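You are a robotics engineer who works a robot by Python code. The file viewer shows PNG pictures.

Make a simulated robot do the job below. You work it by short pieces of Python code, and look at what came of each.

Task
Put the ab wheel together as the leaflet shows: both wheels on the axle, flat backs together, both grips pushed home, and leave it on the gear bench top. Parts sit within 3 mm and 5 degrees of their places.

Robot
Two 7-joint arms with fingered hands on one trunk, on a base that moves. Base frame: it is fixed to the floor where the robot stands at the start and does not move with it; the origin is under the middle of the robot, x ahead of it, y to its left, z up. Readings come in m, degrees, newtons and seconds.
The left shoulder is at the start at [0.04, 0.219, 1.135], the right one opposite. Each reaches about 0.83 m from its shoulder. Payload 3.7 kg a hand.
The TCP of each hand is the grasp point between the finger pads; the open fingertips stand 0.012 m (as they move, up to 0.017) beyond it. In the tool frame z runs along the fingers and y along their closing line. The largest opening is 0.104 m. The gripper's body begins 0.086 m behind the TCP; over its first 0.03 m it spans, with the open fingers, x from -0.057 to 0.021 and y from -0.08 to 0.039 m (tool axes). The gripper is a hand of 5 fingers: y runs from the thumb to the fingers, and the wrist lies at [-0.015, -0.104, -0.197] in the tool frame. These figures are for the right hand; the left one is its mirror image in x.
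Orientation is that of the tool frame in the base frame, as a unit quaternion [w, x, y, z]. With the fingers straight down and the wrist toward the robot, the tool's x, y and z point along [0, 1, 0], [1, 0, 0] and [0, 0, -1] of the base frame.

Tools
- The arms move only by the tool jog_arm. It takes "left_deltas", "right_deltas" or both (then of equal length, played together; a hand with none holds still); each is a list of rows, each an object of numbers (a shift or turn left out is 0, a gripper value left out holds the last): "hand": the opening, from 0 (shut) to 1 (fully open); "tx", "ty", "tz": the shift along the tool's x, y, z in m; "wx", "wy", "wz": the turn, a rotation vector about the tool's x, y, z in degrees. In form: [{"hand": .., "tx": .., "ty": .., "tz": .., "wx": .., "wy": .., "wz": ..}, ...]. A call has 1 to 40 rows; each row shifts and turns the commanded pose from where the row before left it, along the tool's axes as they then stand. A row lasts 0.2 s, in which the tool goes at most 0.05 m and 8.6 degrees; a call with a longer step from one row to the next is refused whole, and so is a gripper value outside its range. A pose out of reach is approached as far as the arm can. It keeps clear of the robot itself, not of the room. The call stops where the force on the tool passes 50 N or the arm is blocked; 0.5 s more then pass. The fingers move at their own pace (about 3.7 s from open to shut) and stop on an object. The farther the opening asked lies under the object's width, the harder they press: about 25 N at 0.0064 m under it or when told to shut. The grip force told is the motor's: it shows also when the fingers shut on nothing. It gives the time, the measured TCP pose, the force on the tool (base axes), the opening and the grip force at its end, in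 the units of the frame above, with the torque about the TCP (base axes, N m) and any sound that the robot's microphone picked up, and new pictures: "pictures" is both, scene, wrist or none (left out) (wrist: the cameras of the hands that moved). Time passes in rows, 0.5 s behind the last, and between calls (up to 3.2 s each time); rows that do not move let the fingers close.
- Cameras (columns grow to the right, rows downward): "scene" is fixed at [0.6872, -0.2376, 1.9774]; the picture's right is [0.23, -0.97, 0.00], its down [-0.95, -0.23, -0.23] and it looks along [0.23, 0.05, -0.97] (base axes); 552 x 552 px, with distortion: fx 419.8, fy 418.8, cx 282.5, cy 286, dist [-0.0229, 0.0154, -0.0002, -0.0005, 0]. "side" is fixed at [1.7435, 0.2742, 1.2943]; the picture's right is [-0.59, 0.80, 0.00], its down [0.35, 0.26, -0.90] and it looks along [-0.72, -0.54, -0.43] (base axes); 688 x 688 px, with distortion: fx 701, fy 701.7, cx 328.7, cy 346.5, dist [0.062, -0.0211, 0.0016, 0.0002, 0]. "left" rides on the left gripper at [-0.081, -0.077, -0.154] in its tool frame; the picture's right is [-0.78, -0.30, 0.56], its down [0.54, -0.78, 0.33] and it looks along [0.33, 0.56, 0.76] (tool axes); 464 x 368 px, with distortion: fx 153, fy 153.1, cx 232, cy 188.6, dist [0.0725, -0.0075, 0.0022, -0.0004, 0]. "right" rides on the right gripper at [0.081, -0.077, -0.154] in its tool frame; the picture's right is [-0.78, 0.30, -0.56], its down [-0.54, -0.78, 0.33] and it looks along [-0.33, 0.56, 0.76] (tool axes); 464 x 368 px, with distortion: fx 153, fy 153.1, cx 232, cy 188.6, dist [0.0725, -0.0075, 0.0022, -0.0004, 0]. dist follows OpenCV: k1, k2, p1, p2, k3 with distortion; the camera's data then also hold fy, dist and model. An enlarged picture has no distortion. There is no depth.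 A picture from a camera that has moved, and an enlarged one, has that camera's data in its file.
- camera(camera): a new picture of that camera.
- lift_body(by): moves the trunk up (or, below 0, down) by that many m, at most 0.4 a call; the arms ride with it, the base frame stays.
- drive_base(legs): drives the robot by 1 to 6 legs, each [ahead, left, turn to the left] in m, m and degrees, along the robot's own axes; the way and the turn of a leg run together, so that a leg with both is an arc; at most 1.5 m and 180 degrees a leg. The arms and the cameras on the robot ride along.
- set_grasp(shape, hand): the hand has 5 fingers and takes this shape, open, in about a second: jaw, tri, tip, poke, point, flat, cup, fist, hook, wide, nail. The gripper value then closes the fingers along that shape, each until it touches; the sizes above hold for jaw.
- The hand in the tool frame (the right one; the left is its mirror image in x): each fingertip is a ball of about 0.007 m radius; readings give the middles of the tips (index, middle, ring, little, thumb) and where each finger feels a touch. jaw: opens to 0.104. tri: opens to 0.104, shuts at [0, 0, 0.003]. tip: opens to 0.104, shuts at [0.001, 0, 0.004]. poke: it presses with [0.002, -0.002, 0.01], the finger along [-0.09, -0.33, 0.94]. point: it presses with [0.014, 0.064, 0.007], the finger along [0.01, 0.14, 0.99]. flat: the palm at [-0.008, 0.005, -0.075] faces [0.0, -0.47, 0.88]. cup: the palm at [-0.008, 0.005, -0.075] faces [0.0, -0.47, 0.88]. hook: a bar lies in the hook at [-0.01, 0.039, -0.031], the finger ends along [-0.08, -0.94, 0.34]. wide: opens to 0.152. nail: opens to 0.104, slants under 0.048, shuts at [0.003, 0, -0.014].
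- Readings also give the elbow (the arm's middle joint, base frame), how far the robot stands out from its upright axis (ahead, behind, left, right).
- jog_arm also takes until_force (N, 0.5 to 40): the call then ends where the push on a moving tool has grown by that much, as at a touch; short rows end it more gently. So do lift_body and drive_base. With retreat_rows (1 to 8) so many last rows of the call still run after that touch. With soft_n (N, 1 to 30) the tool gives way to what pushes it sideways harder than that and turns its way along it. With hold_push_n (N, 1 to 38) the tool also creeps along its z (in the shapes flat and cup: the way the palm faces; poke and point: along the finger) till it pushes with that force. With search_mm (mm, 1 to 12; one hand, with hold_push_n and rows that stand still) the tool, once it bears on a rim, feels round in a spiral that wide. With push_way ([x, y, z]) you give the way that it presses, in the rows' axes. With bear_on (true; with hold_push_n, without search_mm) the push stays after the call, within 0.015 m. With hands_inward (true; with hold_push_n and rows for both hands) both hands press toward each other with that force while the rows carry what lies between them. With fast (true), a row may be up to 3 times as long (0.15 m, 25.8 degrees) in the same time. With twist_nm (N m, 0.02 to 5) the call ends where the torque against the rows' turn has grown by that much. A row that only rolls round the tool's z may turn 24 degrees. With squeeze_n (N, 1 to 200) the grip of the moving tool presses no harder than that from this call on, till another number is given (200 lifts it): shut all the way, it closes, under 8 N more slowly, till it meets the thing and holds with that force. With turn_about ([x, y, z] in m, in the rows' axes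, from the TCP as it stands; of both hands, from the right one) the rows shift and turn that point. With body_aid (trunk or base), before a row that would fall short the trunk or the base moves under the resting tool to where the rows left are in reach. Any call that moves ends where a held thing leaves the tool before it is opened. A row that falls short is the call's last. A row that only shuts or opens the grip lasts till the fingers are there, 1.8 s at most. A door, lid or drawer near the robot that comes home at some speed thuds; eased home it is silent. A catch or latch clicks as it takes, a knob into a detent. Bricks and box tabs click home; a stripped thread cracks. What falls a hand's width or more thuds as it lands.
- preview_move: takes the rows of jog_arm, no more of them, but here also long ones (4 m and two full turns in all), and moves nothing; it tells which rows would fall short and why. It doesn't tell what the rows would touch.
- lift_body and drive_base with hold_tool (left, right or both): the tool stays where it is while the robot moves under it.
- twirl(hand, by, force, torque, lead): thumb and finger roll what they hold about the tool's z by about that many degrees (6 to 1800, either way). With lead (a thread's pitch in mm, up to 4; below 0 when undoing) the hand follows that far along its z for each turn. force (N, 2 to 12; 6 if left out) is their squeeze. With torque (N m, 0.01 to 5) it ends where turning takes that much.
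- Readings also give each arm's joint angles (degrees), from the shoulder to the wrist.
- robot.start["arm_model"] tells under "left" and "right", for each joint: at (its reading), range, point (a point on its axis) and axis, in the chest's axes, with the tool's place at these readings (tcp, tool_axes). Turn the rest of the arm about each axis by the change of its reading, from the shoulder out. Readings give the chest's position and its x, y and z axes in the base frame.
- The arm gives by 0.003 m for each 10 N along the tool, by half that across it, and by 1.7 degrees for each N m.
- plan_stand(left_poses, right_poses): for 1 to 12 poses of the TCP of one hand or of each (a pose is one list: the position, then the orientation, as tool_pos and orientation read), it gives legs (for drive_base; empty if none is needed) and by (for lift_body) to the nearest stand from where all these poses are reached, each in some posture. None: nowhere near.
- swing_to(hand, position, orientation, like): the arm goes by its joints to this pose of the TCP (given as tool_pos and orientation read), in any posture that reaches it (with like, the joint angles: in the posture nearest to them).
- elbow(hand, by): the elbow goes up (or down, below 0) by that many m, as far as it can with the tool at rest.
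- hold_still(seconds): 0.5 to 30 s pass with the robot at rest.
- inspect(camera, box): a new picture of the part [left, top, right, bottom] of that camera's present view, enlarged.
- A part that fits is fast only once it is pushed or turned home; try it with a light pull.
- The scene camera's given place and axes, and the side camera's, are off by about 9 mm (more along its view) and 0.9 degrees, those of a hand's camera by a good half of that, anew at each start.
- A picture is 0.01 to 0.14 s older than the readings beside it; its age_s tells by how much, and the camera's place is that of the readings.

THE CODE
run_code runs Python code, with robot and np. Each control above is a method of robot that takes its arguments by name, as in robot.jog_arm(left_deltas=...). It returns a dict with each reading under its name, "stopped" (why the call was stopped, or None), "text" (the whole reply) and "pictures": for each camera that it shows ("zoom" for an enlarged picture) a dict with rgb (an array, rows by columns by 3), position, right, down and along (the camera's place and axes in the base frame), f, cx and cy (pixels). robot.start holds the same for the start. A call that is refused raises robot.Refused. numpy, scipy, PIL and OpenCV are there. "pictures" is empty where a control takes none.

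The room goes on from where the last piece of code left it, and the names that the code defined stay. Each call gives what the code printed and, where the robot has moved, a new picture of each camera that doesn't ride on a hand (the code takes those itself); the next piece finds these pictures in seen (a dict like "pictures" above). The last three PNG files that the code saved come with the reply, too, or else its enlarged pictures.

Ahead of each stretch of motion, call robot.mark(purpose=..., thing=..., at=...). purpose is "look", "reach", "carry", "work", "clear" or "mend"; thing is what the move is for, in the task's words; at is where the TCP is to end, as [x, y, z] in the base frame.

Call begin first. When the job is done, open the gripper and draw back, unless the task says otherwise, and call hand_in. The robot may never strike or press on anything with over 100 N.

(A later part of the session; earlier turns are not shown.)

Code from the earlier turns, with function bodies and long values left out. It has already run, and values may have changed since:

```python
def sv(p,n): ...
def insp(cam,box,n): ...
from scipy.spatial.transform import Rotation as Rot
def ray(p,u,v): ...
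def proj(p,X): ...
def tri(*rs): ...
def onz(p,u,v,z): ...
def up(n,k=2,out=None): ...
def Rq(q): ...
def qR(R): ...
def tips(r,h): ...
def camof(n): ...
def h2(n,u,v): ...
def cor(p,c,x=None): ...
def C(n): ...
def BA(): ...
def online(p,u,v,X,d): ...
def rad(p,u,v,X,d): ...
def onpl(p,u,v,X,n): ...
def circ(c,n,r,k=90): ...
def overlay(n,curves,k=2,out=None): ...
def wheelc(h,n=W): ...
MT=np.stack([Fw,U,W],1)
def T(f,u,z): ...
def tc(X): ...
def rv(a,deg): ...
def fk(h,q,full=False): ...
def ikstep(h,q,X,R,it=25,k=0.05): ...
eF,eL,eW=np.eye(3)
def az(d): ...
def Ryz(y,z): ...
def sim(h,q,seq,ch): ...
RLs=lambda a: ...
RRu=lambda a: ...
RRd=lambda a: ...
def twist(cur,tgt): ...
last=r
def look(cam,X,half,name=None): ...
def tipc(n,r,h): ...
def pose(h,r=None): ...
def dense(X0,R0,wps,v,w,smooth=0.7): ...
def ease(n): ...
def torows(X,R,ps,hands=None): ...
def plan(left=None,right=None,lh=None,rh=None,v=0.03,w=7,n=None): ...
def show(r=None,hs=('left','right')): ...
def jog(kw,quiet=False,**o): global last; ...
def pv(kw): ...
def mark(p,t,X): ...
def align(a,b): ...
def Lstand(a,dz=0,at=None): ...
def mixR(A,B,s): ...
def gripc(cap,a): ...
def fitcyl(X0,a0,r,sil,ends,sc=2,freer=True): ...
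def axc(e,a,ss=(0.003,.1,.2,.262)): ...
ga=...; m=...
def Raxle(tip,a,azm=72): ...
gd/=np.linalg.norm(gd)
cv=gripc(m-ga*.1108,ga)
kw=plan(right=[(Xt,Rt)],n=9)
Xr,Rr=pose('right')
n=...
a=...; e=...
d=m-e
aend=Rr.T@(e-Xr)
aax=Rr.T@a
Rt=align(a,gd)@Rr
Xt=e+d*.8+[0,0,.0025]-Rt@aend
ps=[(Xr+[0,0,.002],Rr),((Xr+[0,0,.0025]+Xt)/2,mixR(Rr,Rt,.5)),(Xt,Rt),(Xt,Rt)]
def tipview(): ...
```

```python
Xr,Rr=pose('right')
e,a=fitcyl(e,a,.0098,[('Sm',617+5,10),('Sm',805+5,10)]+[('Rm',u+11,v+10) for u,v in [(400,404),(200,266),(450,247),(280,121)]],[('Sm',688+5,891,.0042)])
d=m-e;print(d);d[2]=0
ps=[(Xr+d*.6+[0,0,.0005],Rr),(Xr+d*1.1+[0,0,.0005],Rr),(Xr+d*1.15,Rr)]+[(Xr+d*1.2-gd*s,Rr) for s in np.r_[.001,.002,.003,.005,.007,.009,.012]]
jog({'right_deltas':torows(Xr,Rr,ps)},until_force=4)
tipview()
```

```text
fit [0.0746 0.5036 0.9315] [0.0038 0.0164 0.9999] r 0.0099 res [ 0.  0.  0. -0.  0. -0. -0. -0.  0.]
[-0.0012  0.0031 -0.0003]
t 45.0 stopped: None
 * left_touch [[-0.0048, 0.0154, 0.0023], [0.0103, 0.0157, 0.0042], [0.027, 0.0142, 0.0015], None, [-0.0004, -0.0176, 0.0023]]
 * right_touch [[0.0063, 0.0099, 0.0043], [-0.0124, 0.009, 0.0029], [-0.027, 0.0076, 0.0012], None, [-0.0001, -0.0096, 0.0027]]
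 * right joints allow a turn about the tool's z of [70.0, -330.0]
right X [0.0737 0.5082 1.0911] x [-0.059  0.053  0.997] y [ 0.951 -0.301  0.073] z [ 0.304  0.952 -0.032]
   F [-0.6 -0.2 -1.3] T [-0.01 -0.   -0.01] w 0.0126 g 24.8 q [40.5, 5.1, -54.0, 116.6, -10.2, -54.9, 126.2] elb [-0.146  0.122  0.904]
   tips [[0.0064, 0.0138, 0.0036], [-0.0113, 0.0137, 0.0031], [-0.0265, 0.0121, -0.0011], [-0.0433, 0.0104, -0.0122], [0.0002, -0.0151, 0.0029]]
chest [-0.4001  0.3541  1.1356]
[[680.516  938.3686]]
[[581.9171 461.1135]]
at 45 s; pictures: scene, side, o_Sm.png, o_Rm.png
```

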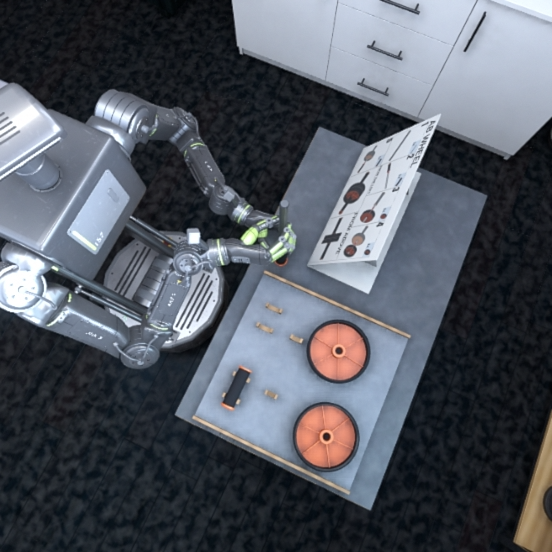

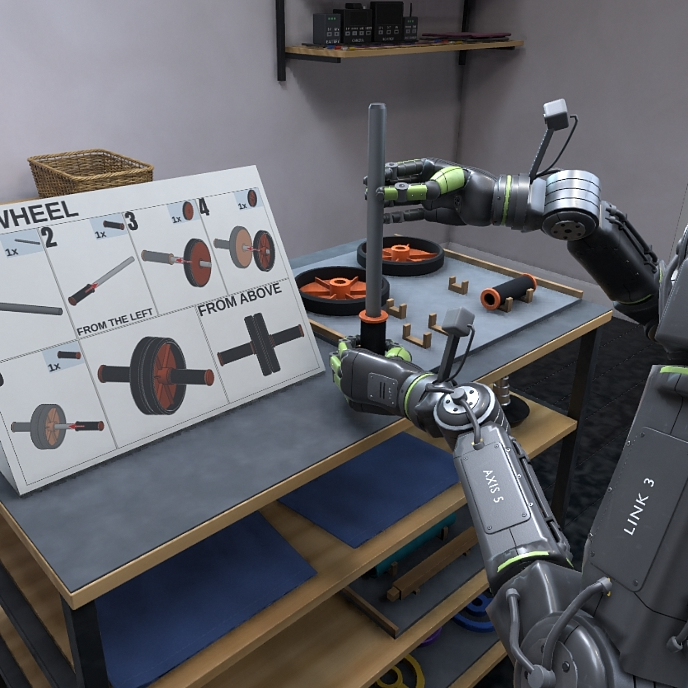

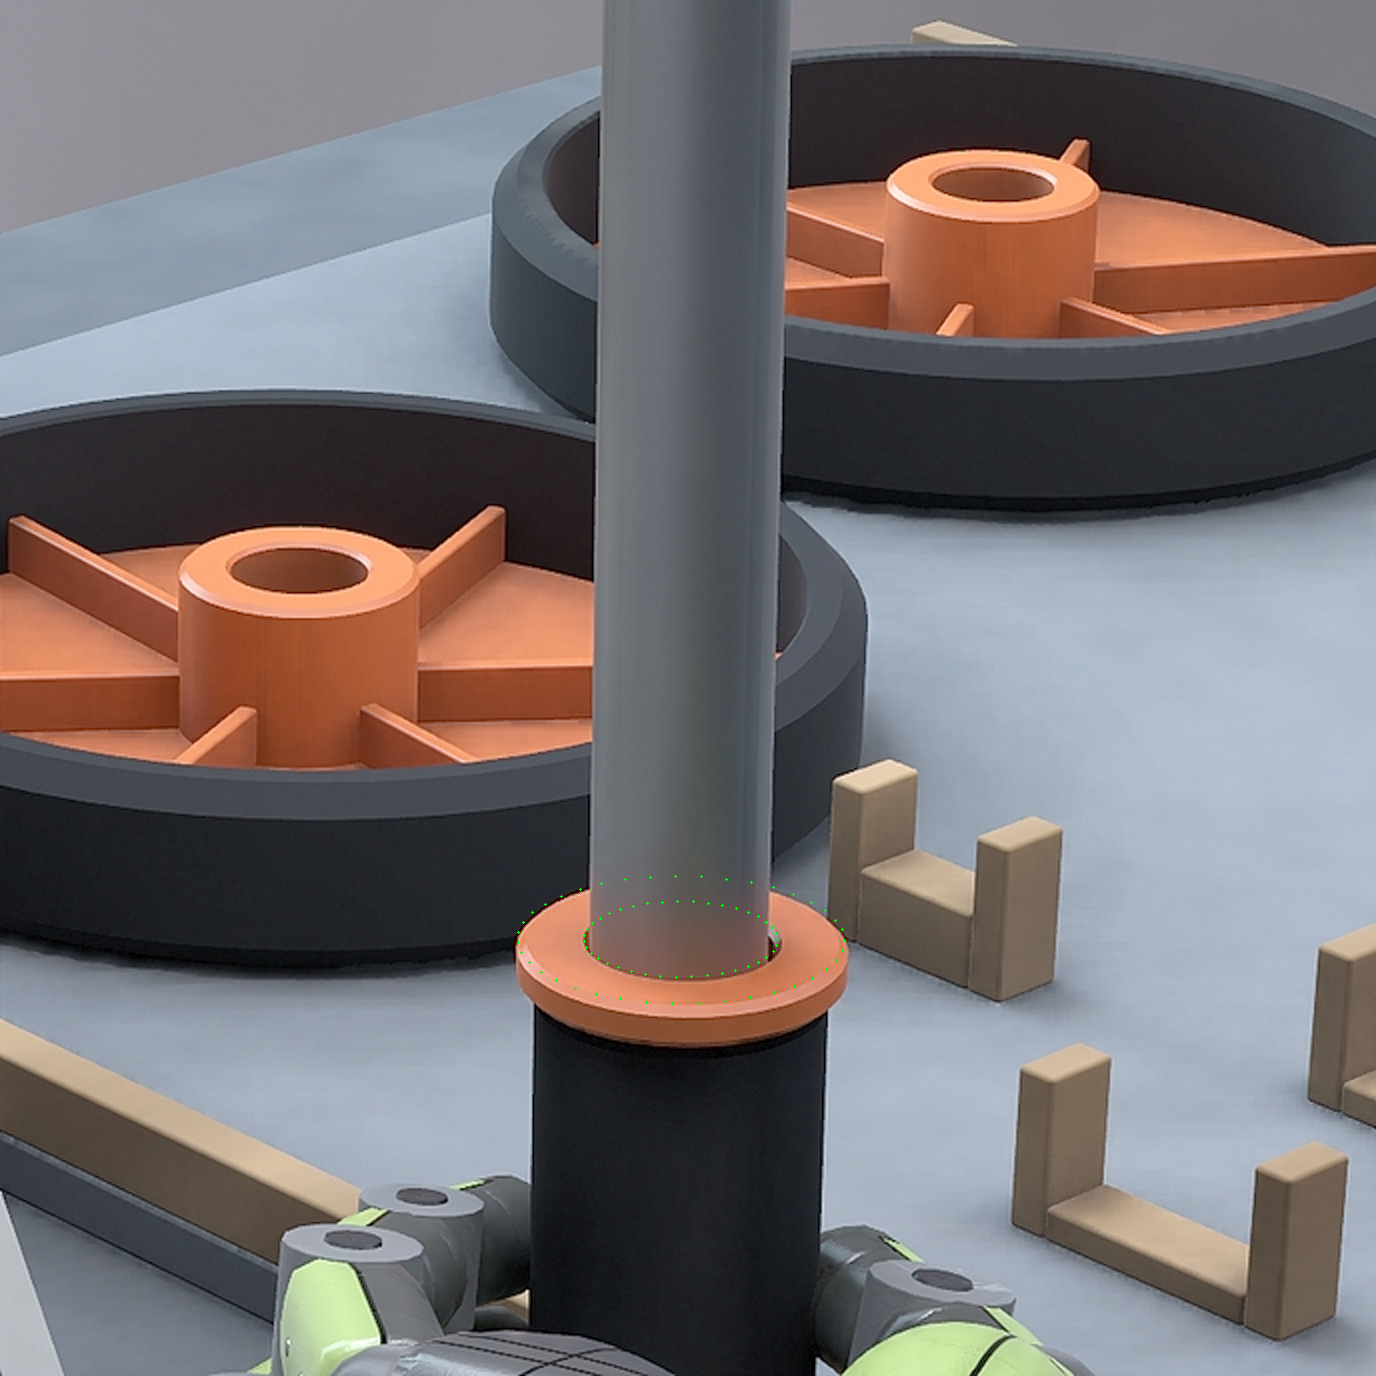

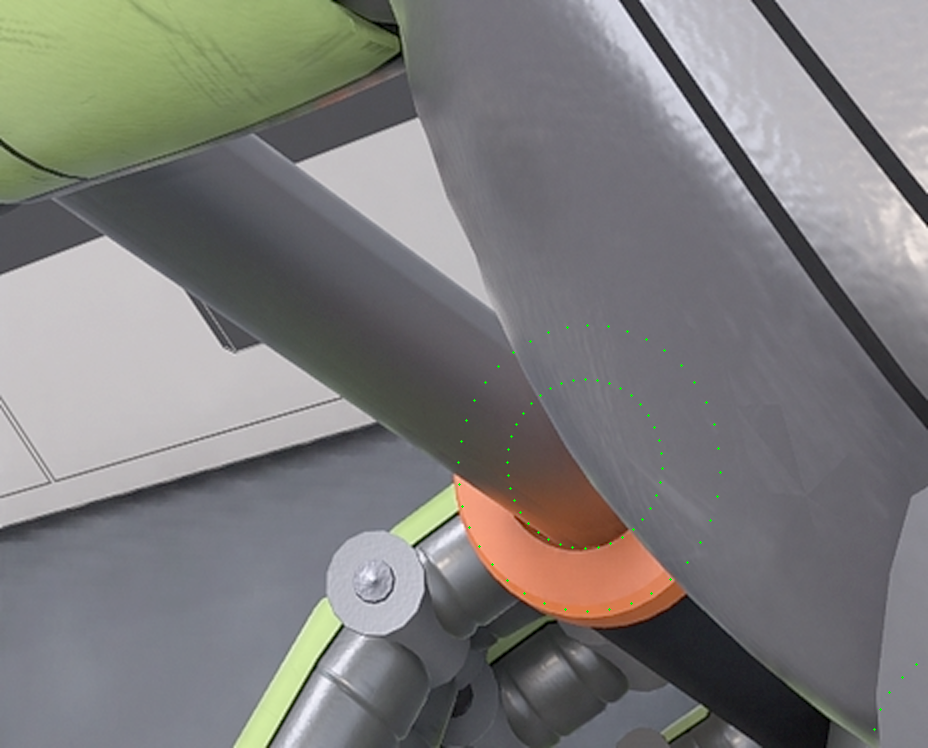

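```python
Xr,Rr=pose('right')
dd=np.array([0.001,-0.002,-0.098])
mark('work','axle into first grip',Xr+dd*.94)
ps=[(Xr+dd*s,Rr) for s in np.r_[np.linspace(.05,.85,17),np.linspace(.875,1,6)]]
jog({'right_deltas':torows(Xr,Rr,ps)},until_force=16)
show(hs=['left'])
n=look('side',T(*(m+[0,0,.07])),100,'Sn');overlay(n,[circ(T(*(m+ga*s)),MT@ga,.0078,30) for s in (.162,.172)])
```

```text
t 50.1 stopped: None
 * left_touch [[-0.0053, 0.0149, 0.0017], [0.0106, 0.0147, 0.0035], [0.0274, 0.0142, 0.0011], None, [0.0, -0.0162, 0.0015]]
 * right_touch [[0.0059, 0.01, 0.0029], [-0.0115, 0.0099, 0.0033], [-0.027, 0.0079, 0.0015], None, [-0.0001, -0.0097, 0.0025]]
 * right joints allow a turn about the tool's z of [110.0, -40.0]
 * heard snap
right X [0.0724 0.5066 0.9997] x [-0.064  0.046  0.997] y [ 0.95  -0.303  0.075] z [ 0.305  0.952 -0.024]
   F [-1.3 -1.2  8.1] T [ 0.04 -0.01  0.  ] w 0.0128 g 25.5 q [28.1, 8.0, -55.5, 110.4, -23.0, -39.4, 131.8] elb [-0.201  0.103  0.862]
   tips [[0.0064, 0.0138, 0.0036], [-0.0111, 0.0133, 0.0027], [-0.0275, 0.0117, 0.0004], [-0.0433, 0.0104, -0.0122], [0.0002, -0.0151, 0.0029]]
chest [-0.4013  0.3545  1.1349]
t 50.1 stopped: None
 * left_touch [[-0.0053, 0.0149, 0.0017], [0.0106, 0.0147, 0.0035], [0.0274, 0.0142, 0.0011], None, [0.0, -0.0162, 0.0015]]
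 * right_touch [[0.0059, 0.01, 0.0029], [-0.0115, 0.0099, 0.0033], [-0.027, 0.0079, 0.0015], None, [-0.0001, -0.0097, 0.0025]]
 * right joints allow a turn about the tool's z of [110.0, -40.0]
 * heard snap
left X [0.0736 0.5081 0.8877] x [-0.094  0.105 -0.99 ] y [0.711 0.703 0.007] z [ 0.696 -0.704 -0.141]
   F [1.5 1.3 0.4] T [ 0.02 -0.04  0.04] w 0.0224 g 25.1 q [-7.4, 34.0, -24.3, 123.5, -35.1, -32.9, 146.2] elb [-0.376  0.74   0.868]
   tips [[-0.0068, 0.0184, 0.0045], [0.0094, 0.0189, 0.0043], [0.0277, 0.0187, -0.0005], [0.0431, 0.0162, -0.012], [-0.0014, -0.0224, 0.0031]]
chest [-0.4013  0.3545  1.1349]
at 50 s; pictures: scene, side, o_Sn.png
```

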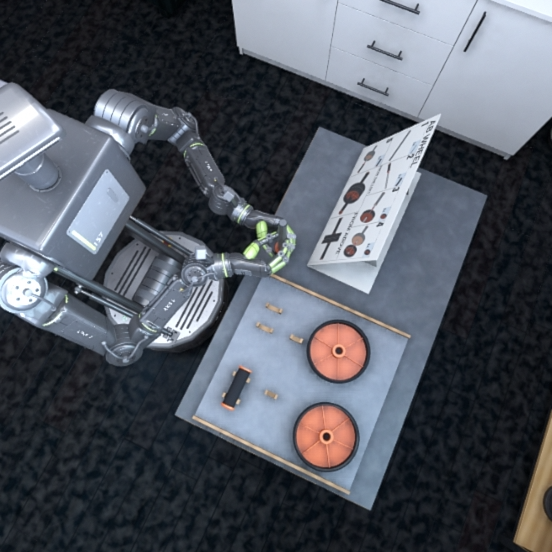

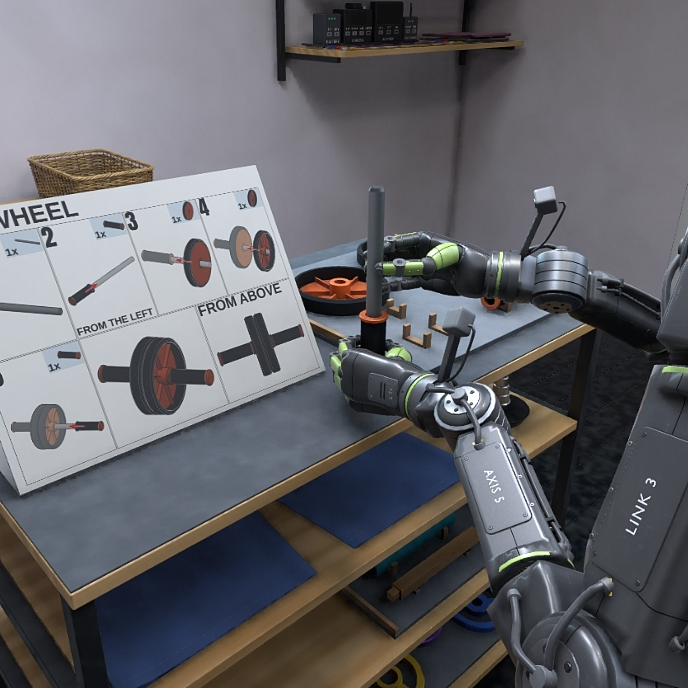

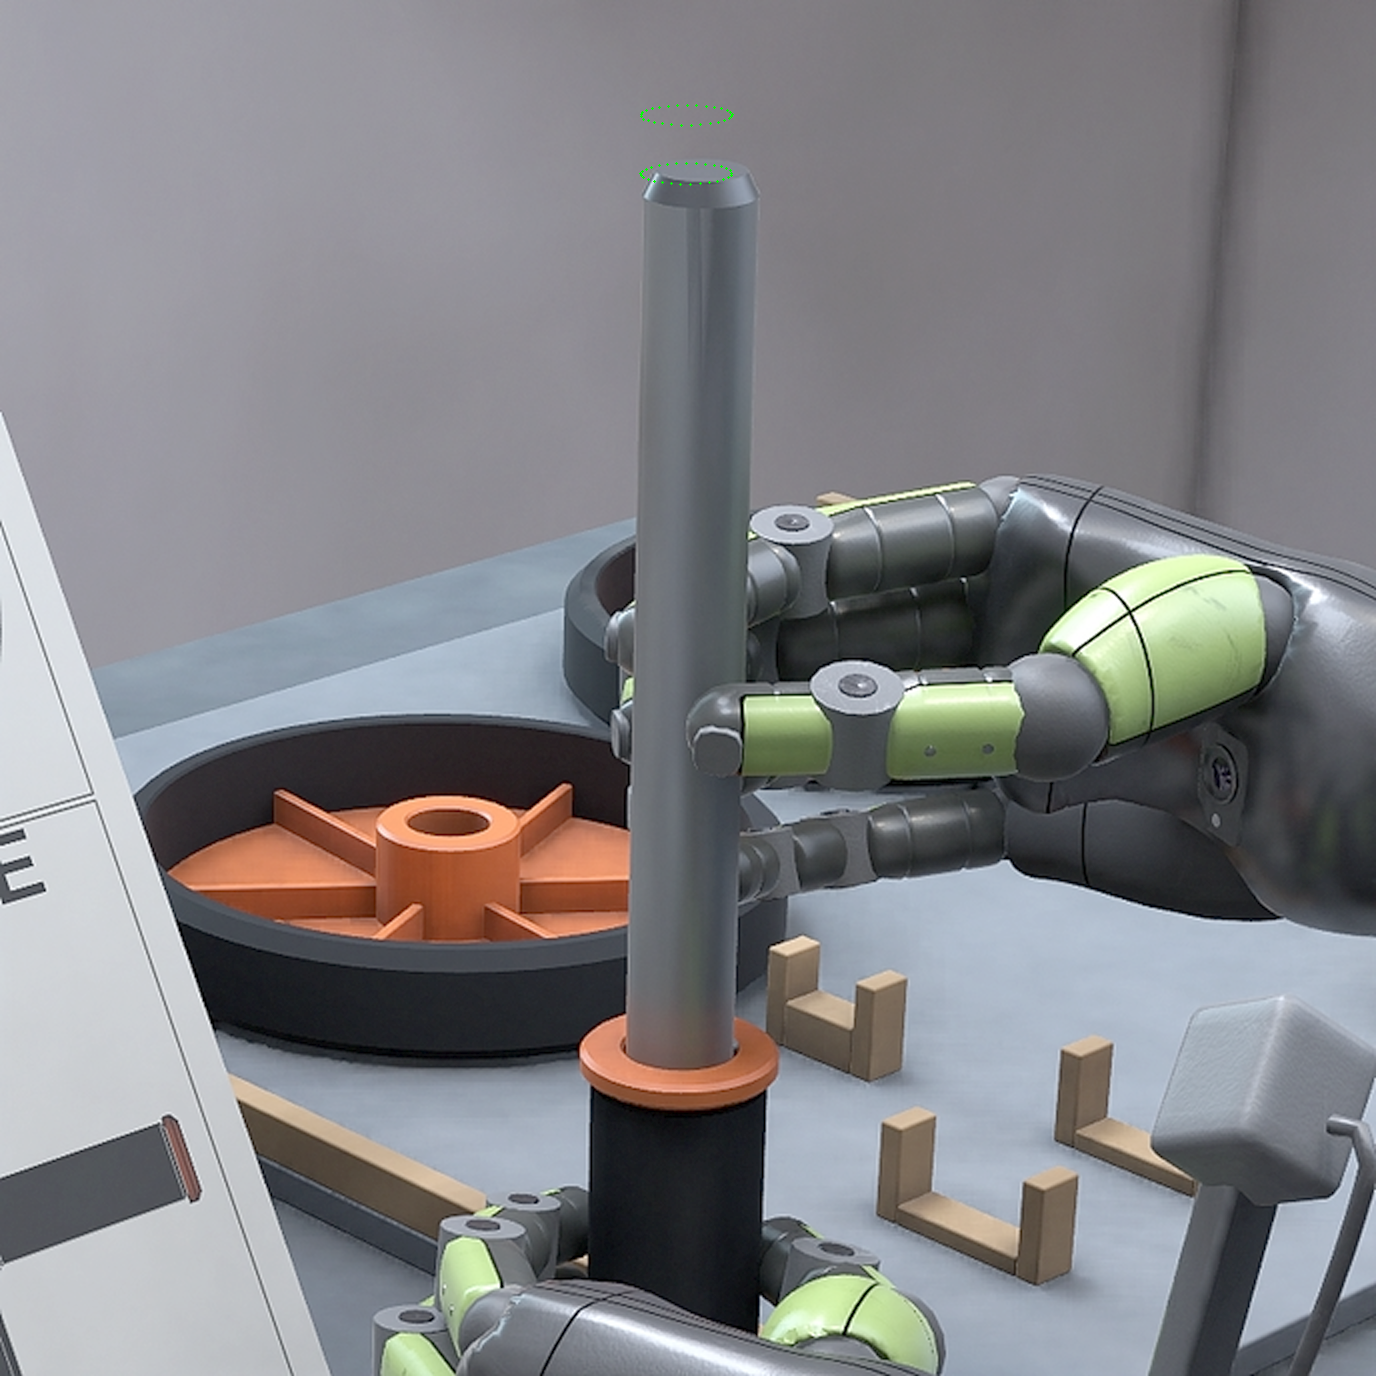

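```python
Xr,Rr=pose('right')
mark('work','light pull on axle in first grip',Xr+[0,0,.003])
ps=[(Xr+eW*s,Rr) for s in [.002,.004,.006,.008,.009,.010,.010,.010,.010]]
jog({'right_deltas':torows(Xr,Rr,ps)})
show(hs=['left'])
n=look('side',T(*(m+[0,0,.07])),100,'Sn');overlay(n,[circ(T(*(m+ga*s)),MT@ga,.0078,30) for s in (.162,.172)])
```

```text
t 52.0 stopped: None
 * left_mean force [-0.18, -0.31, 4.62]
 * left_touch [[-0.0054, 0.0152, 0.0017], [0.0093, 0.0151, 0.0038], [0.0271, 0.0136, 0.0014], None, [-0.0006, -0.0172, 0.0018]]
 * right_mean force [0.12, 0.75, -6.36]
 * right_touch [[0.0058, 0.0095, 0.0042], [-0.0113, 0.0095, 0.0029], [-0.0273, 0.0076, 0.0023], None, [-0.0006, -0.0094, 0.0028]]
 * right joints allow a turn about the tool's z of [100.0, -40.0]
right X [0.0752 0.506  1.0027] x [-0.052  0.052  0.997] y [ 0.951 -0.302  0.066] z [ 0.305  0.952 -0.034]
   F [-0.2  0.8 -7.8] T [0.01 0.07 0.01] w 0.0128 g 25.0 q [29.0, 7.8, -55.6, 110.9, -21.4, -41.1, 130.8] elb [-0.198  0.108  0.867]
   tips [[0.0064, 0.0138, 0.0036], [-0.012, 0.0128, 0.0031], [-0.0275, 0.0117, 0.0004], [-0.0433, 0.0104, -0.0122], [-0.0009, -0.0154, 0.0032]]
chest [-0.3993  0.3534  1.136 ]
t 52.0 stopped: None
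 * left_mean force [-0.18, -0.31, 4.62]
 * left_touch [[-0.0054, 0.0152, 0.0017], [0.0093, 0.0151, 0.0038], [0.0271, 0.0136, 0.0014], None, [-0.0006, -0.0172, 0.0018]]
 * right_mean force [0.12, 0.75, -6.36]
 * right_touch [[0.0058, 0.0095, 0.0042], [-0.0113, 0.0095, 0.0029], [-0.0273, 0.0076, 0.0023], None, [-0.0006, -0.0094, 0.0028]]
 * right joints allow a turn about the tool's z of [100.0, -40.0]
left X [0.0746 0.5085 0.888 ] x [-0.093  0.104 -0.99 ] y [0.714 0.701 0.006] z [ 0.694 -0.706 -0.139]
   F [-0.1  0.6  4.8] T [-0.   -0.05 -0.03] w 0.0222 g 25.1 q [-7.3, 34.0, -24.3, 123.8, -34.9, -32.9, 146.2] elb [-0.378  0.743  0.867]
   tips [[-0.0068, 0.0184, 0.0045], [0.0094, 0.0189, 0.0043], [0.0277, 0.0187, -0.0005], [0.0431, 0.0162, -0.012], [-0.0014, -0.0224, 0.0031]]
chest [-0.3993  0.3534  1.136 ]
at 52 s; pictures: scene, side, o_Sn.png
```

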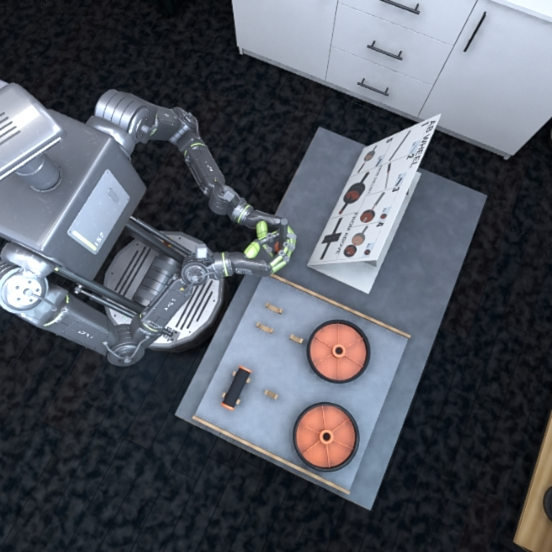

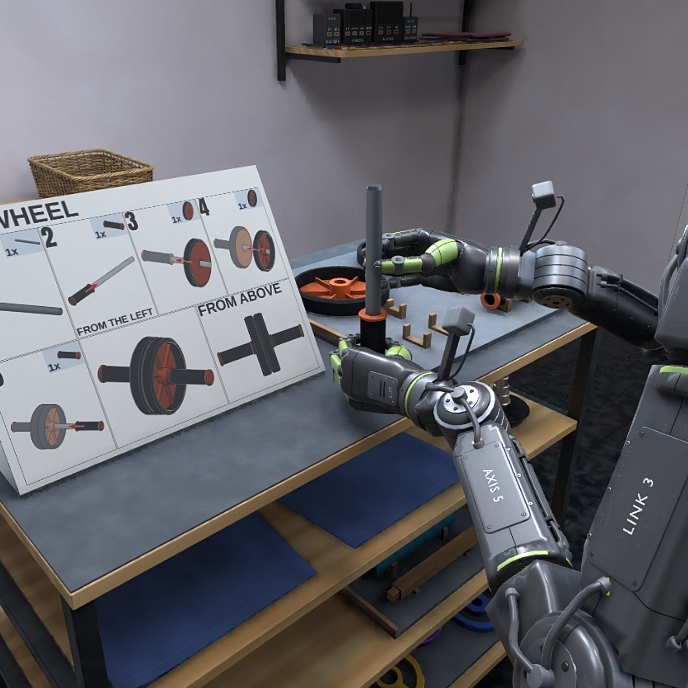

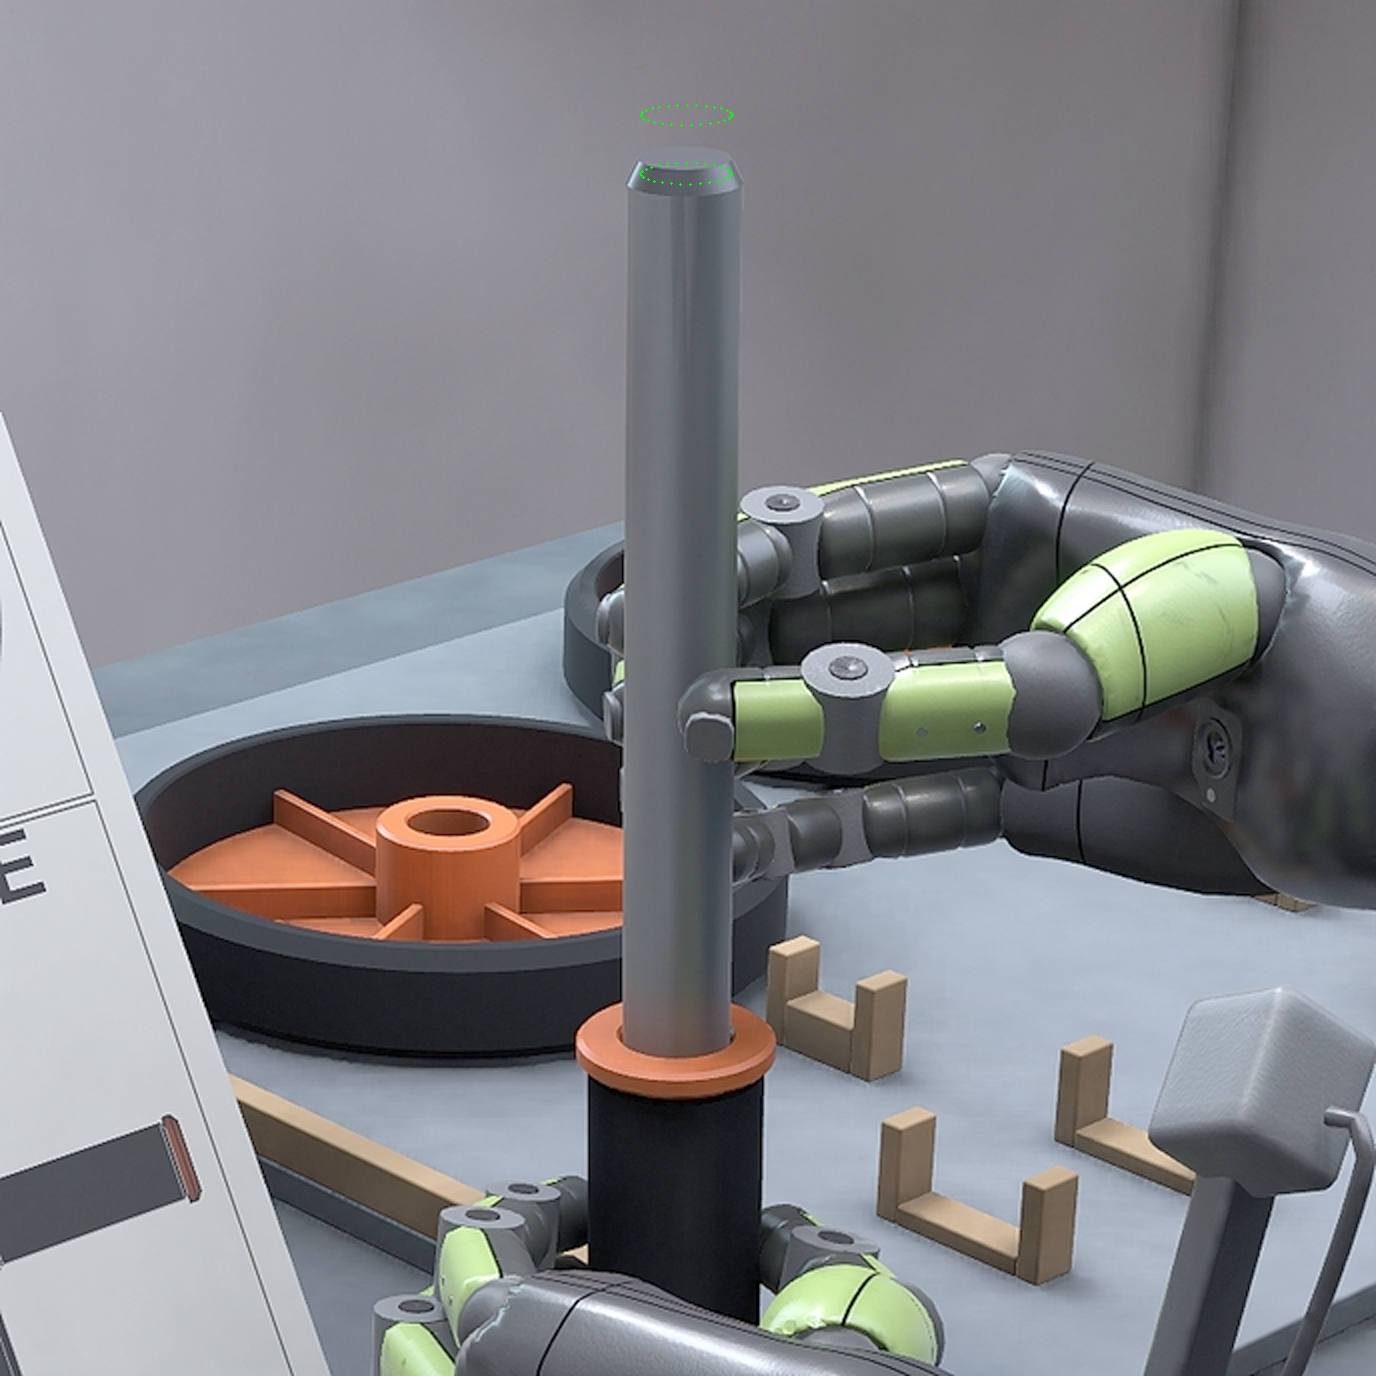

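```python
Xr,Rr=pose('right')
hA=np.array([0.3228,0.3325,0.859]);hB=np.array([0.3787,0.1195,0.859])
def rimpose(h,ya,tilt=8,xc=-0.005):
    R0=Ryz(az(ya),-eW);X=h-R0[:,1]*0.0795-R0[:,0]*xc+[0,0,-0.0105]
    return X,rv(R0[:,0],-tilt)@R0
XWA,RWA=rimpose(hA,17.5);print(XWA,RWA.T)
mark('clear','axle',Xr-Rr[:,2]*.05)
rows=torows(Xr,Rr,[(Xr-eW*.003,Rr)])+[{'hand':0.37}]
jog({'right_deltas':rows},quiet=True)
Xr,Rr=pose('right');print(last['right_width'])
kw=plan(right=[(Xr-Rr[:,2]*.035,Rr),(Xr+[.01,-.085,0],mixR(Rr,RWA,.2)),([.2,.325,.95],mixR(Rr,RWA,.85)),(XWA+[0,0,.04],RWA)],v=0.022,w=7)
if pv(kw):
    mark('reach','first wheel',XWA);jog(kw)
def wheelc(h,n):
    h=T(*h);n=MT@n
    return [circ(h,n,.0108,30),circ(h,n,.0175,40),circ(h-.0005*n,n,.076),circ(h-.0005*n,n,.0805),circ(h-.0045*n,n,.0845),circ(h-.0245*n,n,.0845)]
n=look('right',T(*(hA-az(17)*.04)),70,'Ro');overlay(n,wheelc(hA,eW)+tipc(n,last,'right'))
n=look('side',T(*(hA-az(17)*.04)),70,'So');overlay(n,wheelc(hA,eW)+tipc(n,last,'right'))
```

```text
[0.2455 0.3134 0.8485] [[-0.3007  0.9537 -0.    ]
 [ 0.9444  0.2978  0.1392]
 [ 0.1327  0.0419 -0.9903]]
0.0381
20 rows: every row is in reach
t 58.6 stopped: None
 * left_touch [[-0.0064, 0.0146, 0.0021], [0.0111, 0.0151, 0.005], [0.028, 0.0144, 0.0011], None, [0.0002, -0.0167, 0.0019]]
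 * right joints allow a turn about the tool's z of [90.0, -70.0]
right X [0.2437 0.314  0.8864] x [-0.294  0.956  0.007] y [0.947 0.29  0.14 ] z [ 0.132  0.048 -0.99 ]
   F [-0.2  0.6  0. ] T [-0.01 -0.03  0.02] w 0.0383 g 0.0 q [82.1, 22.1, -90.1, 76.5, 50.6, -51.6, 50.7] elb [-0.066  0.035  1.095]
   tips [[0.0057, 0.026, 0.0041], [-0.0115, 0.0254, 0.0036], [-0.0267, 0.0261, 0.0008], [-0.0436, 0.0294, -0.0124], [0.0003, -0.0283, 0.0025]]
chest [-0.3998  0.3545  1.1361]
at 59 s; pictures: scene, side, o_Ro.png, o_So.png
```

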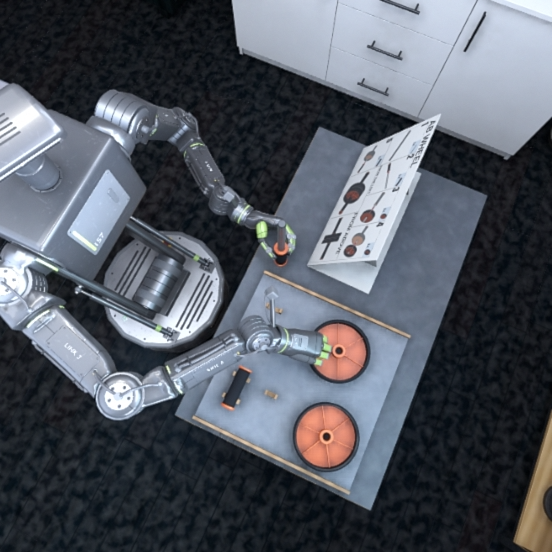

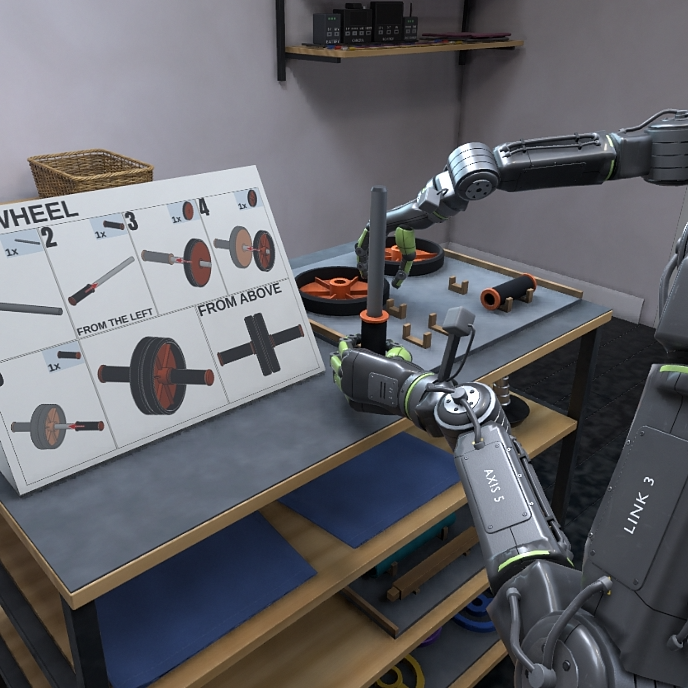

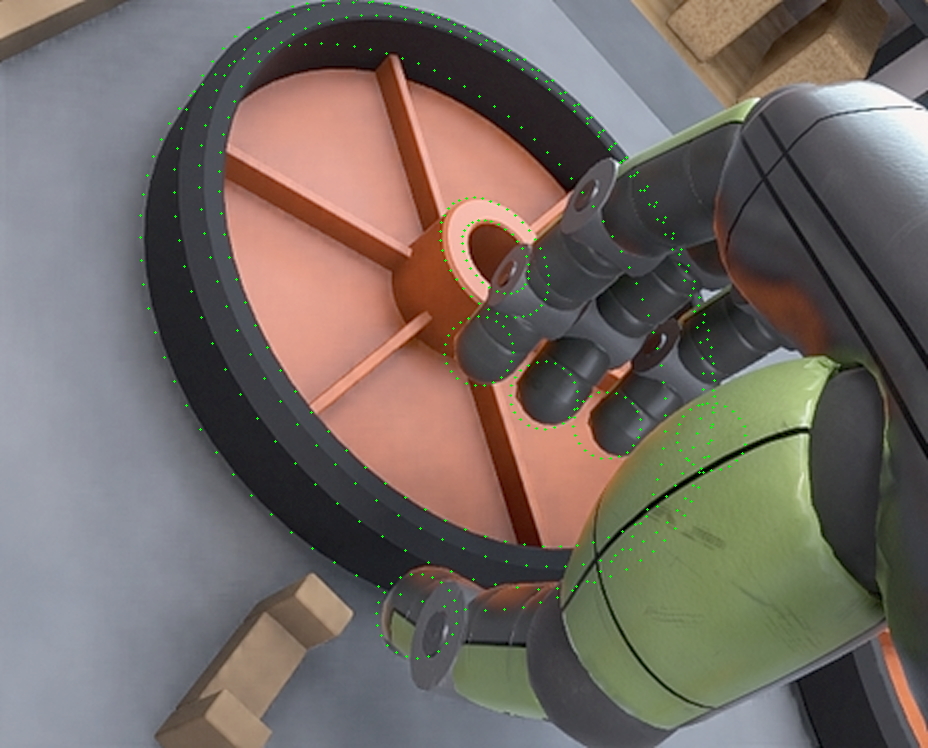

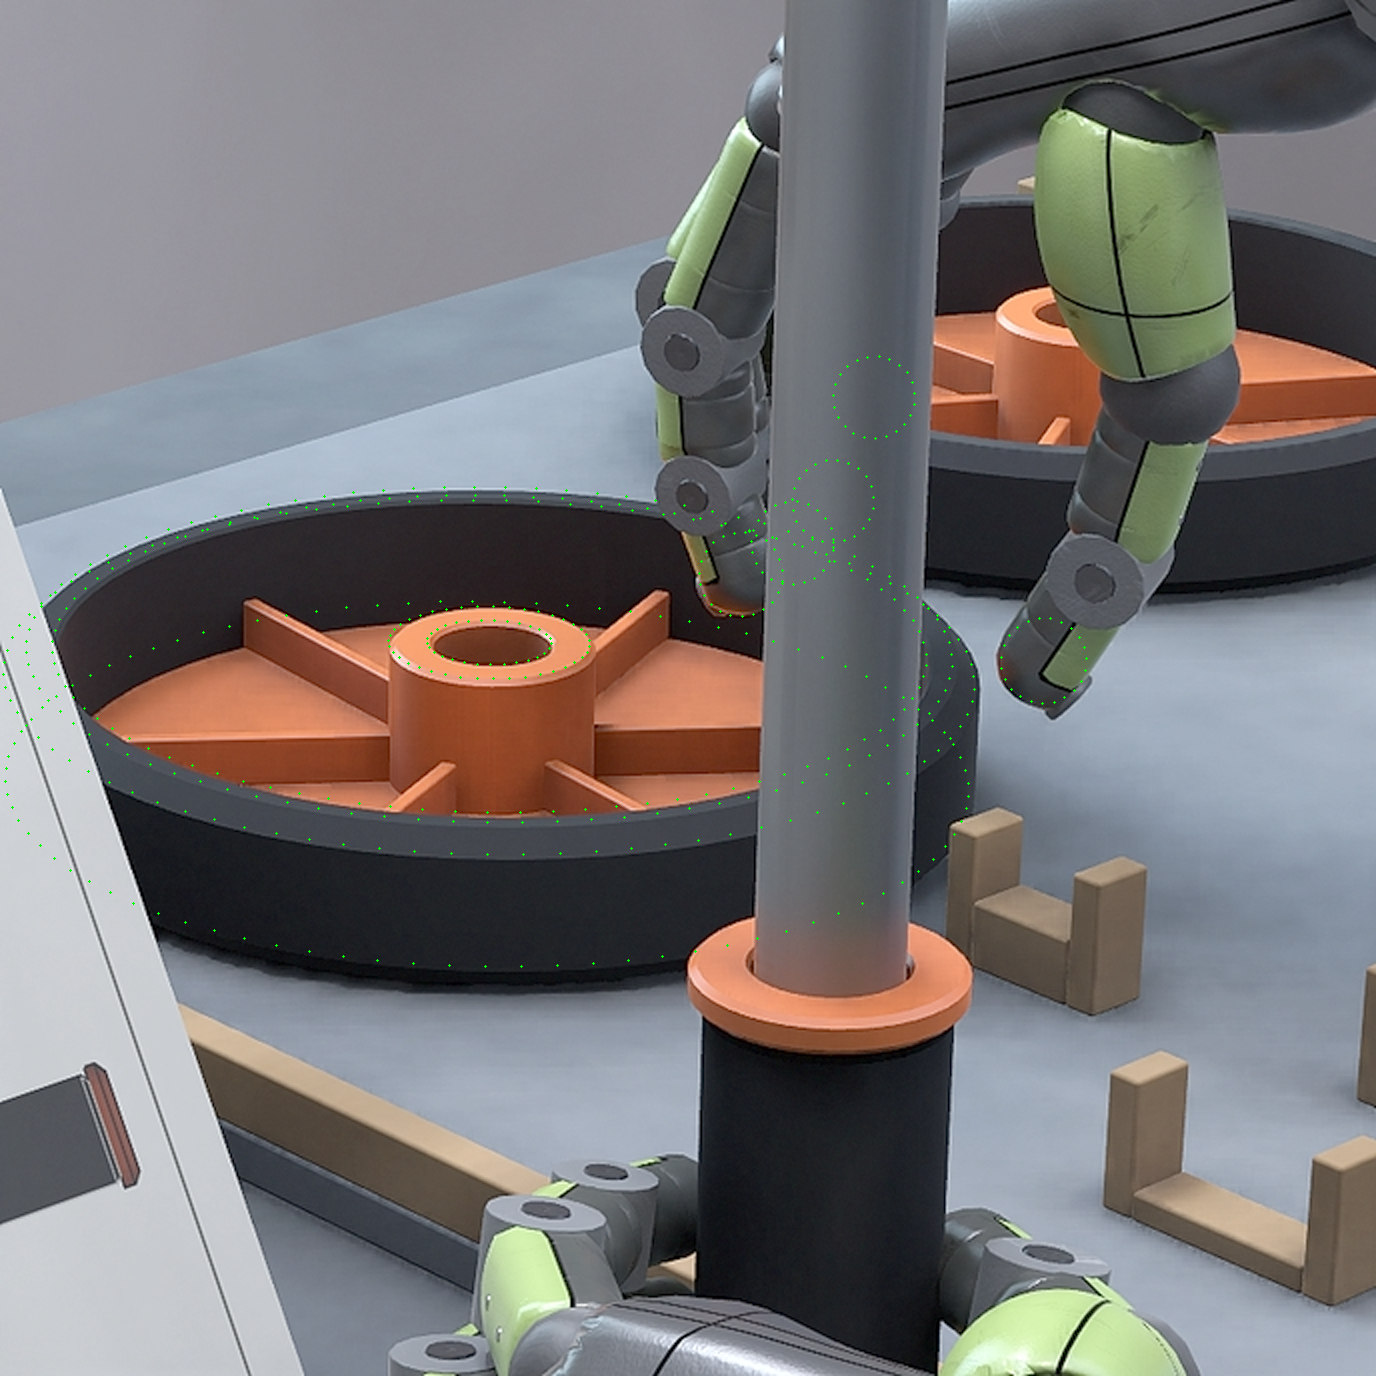

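```python
XWA,RWA=rimpose(hA,27,xc=-0.013);print(XWA)
XWA=XWA+[0,0,-0.0005]
kw=plan(right=[(XWA+[0,0,.022],RWA),(XWA,RWA)],rh=0.32,v=0.006,w=3.5);kw['right_deltas']+=[{}]
mark('reach','first wheel',XWA)
jog(kw,until_force=4)
n=look('right',T(*(hA-az(17)*.04)),70,'Ro');overlay(n,wheelc(hA,eW)+tipc(n,last,'right'))
```

```text
[0.2461 0.308  0.8485]
t 61.1 stopped: None
 * left_touch [[-0.0046, 0.0151, 0.002], [0.0114, 0.0151, 0.004], [0.027, 0.0144, 0.0008], None, [0.0009, -0.0169, 0.0022]]
 * right joints allow a turn about the tool's z of [100.0, -10.0]
right X [0.246  0.3092 0.846 ] x [-0.457  0.889 -0.003] y [0.88  0.453 0.139] z [ 0.125  0.06  -0.99 ]
   F [-1.4 -0.3 -1. ] T [-0.01 -0.    0.02] w 0.0328 g 0.0 q [79.0, 22.9, -92.0, 71.5, 58.1, -40.7, 34.9] elb [-0.067  0.032  1.079]
   tips [[0.006, 0.0236, 0.0029], [-0.0119, 0.0237, 0.0026], [-0.027, 0.0242, -0.0006], [-0.0421, 0.0256, -0.0121], [0.0004, -0.0239, 0.0027]]
chest [-0.3998  0.3544  1.1361]
at 61 s; pictures: scene, side, o_Ro.png
```

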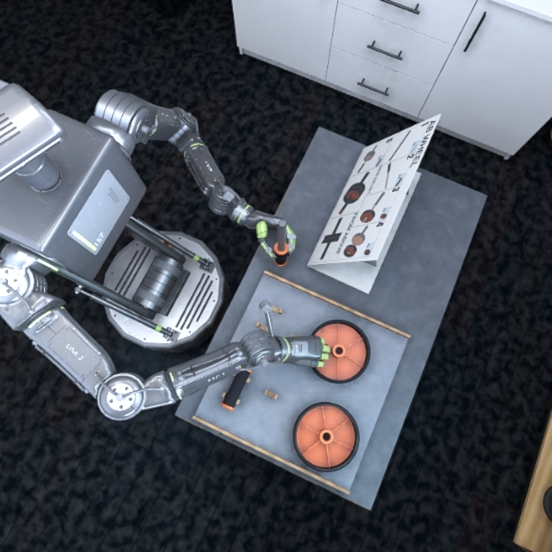

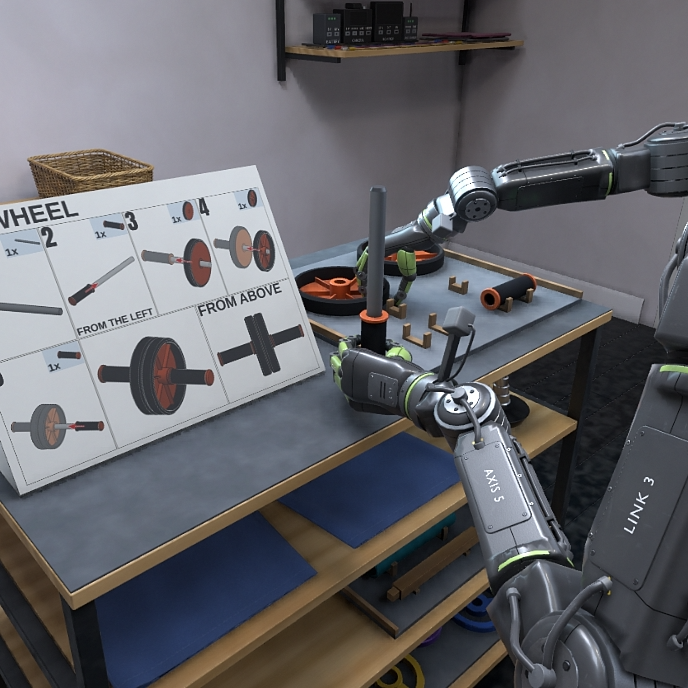

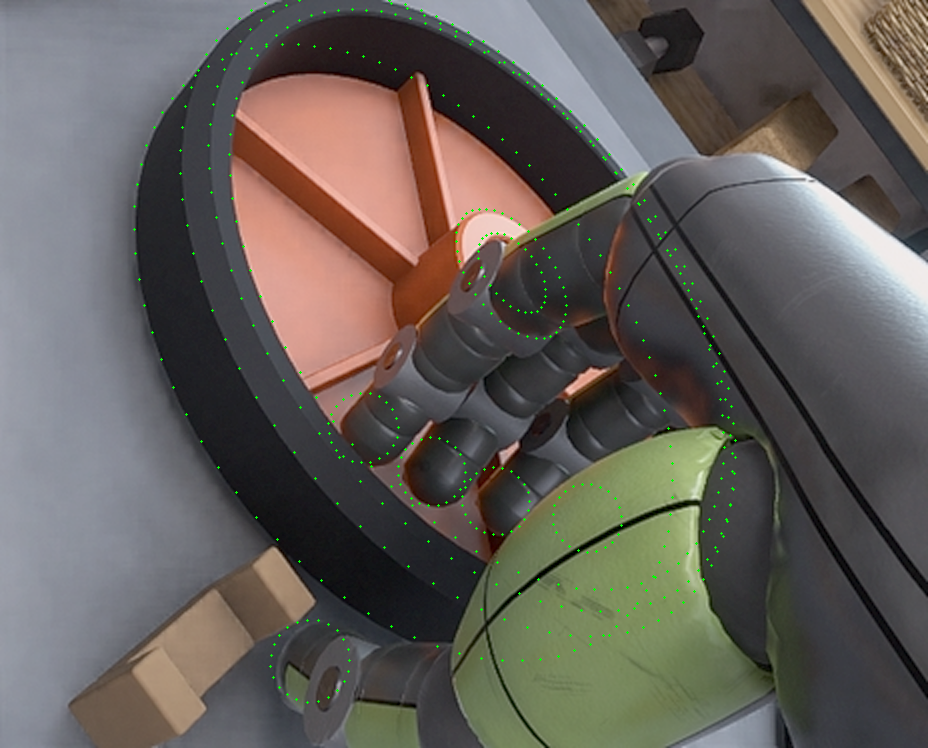

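```python
jog({'right_deltas':[{'hand':0.0}]})
Xr,Rr=pose('right');whub=Rr.T@(hA-Xr);wn=Rr.T@eW;print(whub,wn)
mark('carry','first wheel',[0.05,0.36,1.18])
kw=plan(right=[(Xr+[0,0,.035],Rr)],n=6);kw['right_deltas']+=[{},{}]
jog(kw)
Xr,Rr=pose('right');cv=wheelc(Xr+Rr@whub,Rr@wn)
n=look('right',T(*(Xr+Rr@whub*.5)),70,'Rp');overlay(n,cv+tipc(n,last,'right'))
n=look('side',T(*(Xr+Rr@whub)),70,'Sp');overlay(n,cv)
n=look('scene',T(*(Xr+Rr@whub)),50,'Tp');overlay(n,cv)
```

```text
t 63.4 stopped: None
 * left_mean force [-0.06, -0.4, 2.04]
 * left_touch [[-0.0045, 0.0154, 0.0029], [0.0109, 0.0158, 0.0045], [0.0276, 0.0142, 0.0006], None, [0.0005, -0.0172, 0.002]]
 * right_mean force [0.29, -0.05, 0.15]
 * right_touch [[0.0077, 0.0049, 0.0026], [-0.01, -0.0008, 0.0015], [-0.0282, 0.0002, -0.0014], [-0.0428, 0.0059, -0.0086], [-0.0003, -0.0062, 0.0034]]
 * right joints allow a turn about the tool's z of [100.0, -10.0]
right X [0.2461 0.309  0.8461] x [-0.457  0.889 -0.003] y [0.88  0.453 0.139] z [ 0.125  0.06  -0.99 ]
   F [1.4 0.1 0.3] T [-0.01 -0.    0.02] w 0.0037 g 17.6 q [79.1, 22.9, -92.0, 71.4, 58.2, -40.8, 34.8] elb [-0.067  0.032  1.079]
   tips [[0.0075, 0.009, 0.0044], [-0.0098, 0.0056, 0.0032], [-0.0273, 0.0046, 0.0004], [-0.0426, 0.0098, -0.0122], [0.0029, -0.0112, 0.0018]]
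chest [-0.3997  0.3545  1.1361]
[-0.0143  0.08   -0.0018] [-0.0034  0.1385 -0.9904]
t 65.3 stopped: None
 * left_mean force [0.43, -0.56, 2.47]
 * left_touch [[-0.0051, 0.0148, 0.0025], [0.0114, 0.0149, 0.0037], [0.0263, 0.0142, 0.0015], None, [0.0007, -0.0177, 0.0019]]
 * right_mean force [-0.29, 0.17, -1.6]
 * right_touch [[0.0044, 0.0084, 0.0027], [-0.0093, 0.0019, 0.0026], [-0.0263, 0.0003, -0.002], None, [0.0003, -0.0038, 0.0034]]
 * right joints allow a turn about the tool's z of [100.0, -60.0]
right X [0.2459 0.308  0.8826] x [-0.454  0.891 -0.002] y [0.883 0.45  0.133] z [ 0.119  0.058 -0.991]
   F [-0.3 -0.7 -1.7] T [-0.02  0.12  0.01] w 0.0036 g 25.2 q [82.1, 23.8, -90.2, 73.7, 60.9, -44.6, 33.6] elb [-0.065  0.022  1.096]
   tips [[0.0042, 0.0102, 0.0043], [-0.0102, 0.0065, 0.0039], [-0.0273, 0.0046, 0.0004], [-0.0424, 0.0084, -0.0128], [0.0024, -0.008, 0.0015]]
chest [-0.3995  0.3544  1.1361]
at 65 s; pictures: scene, side, o_Rp.png, o_Sp.png, o_Tp.png
```

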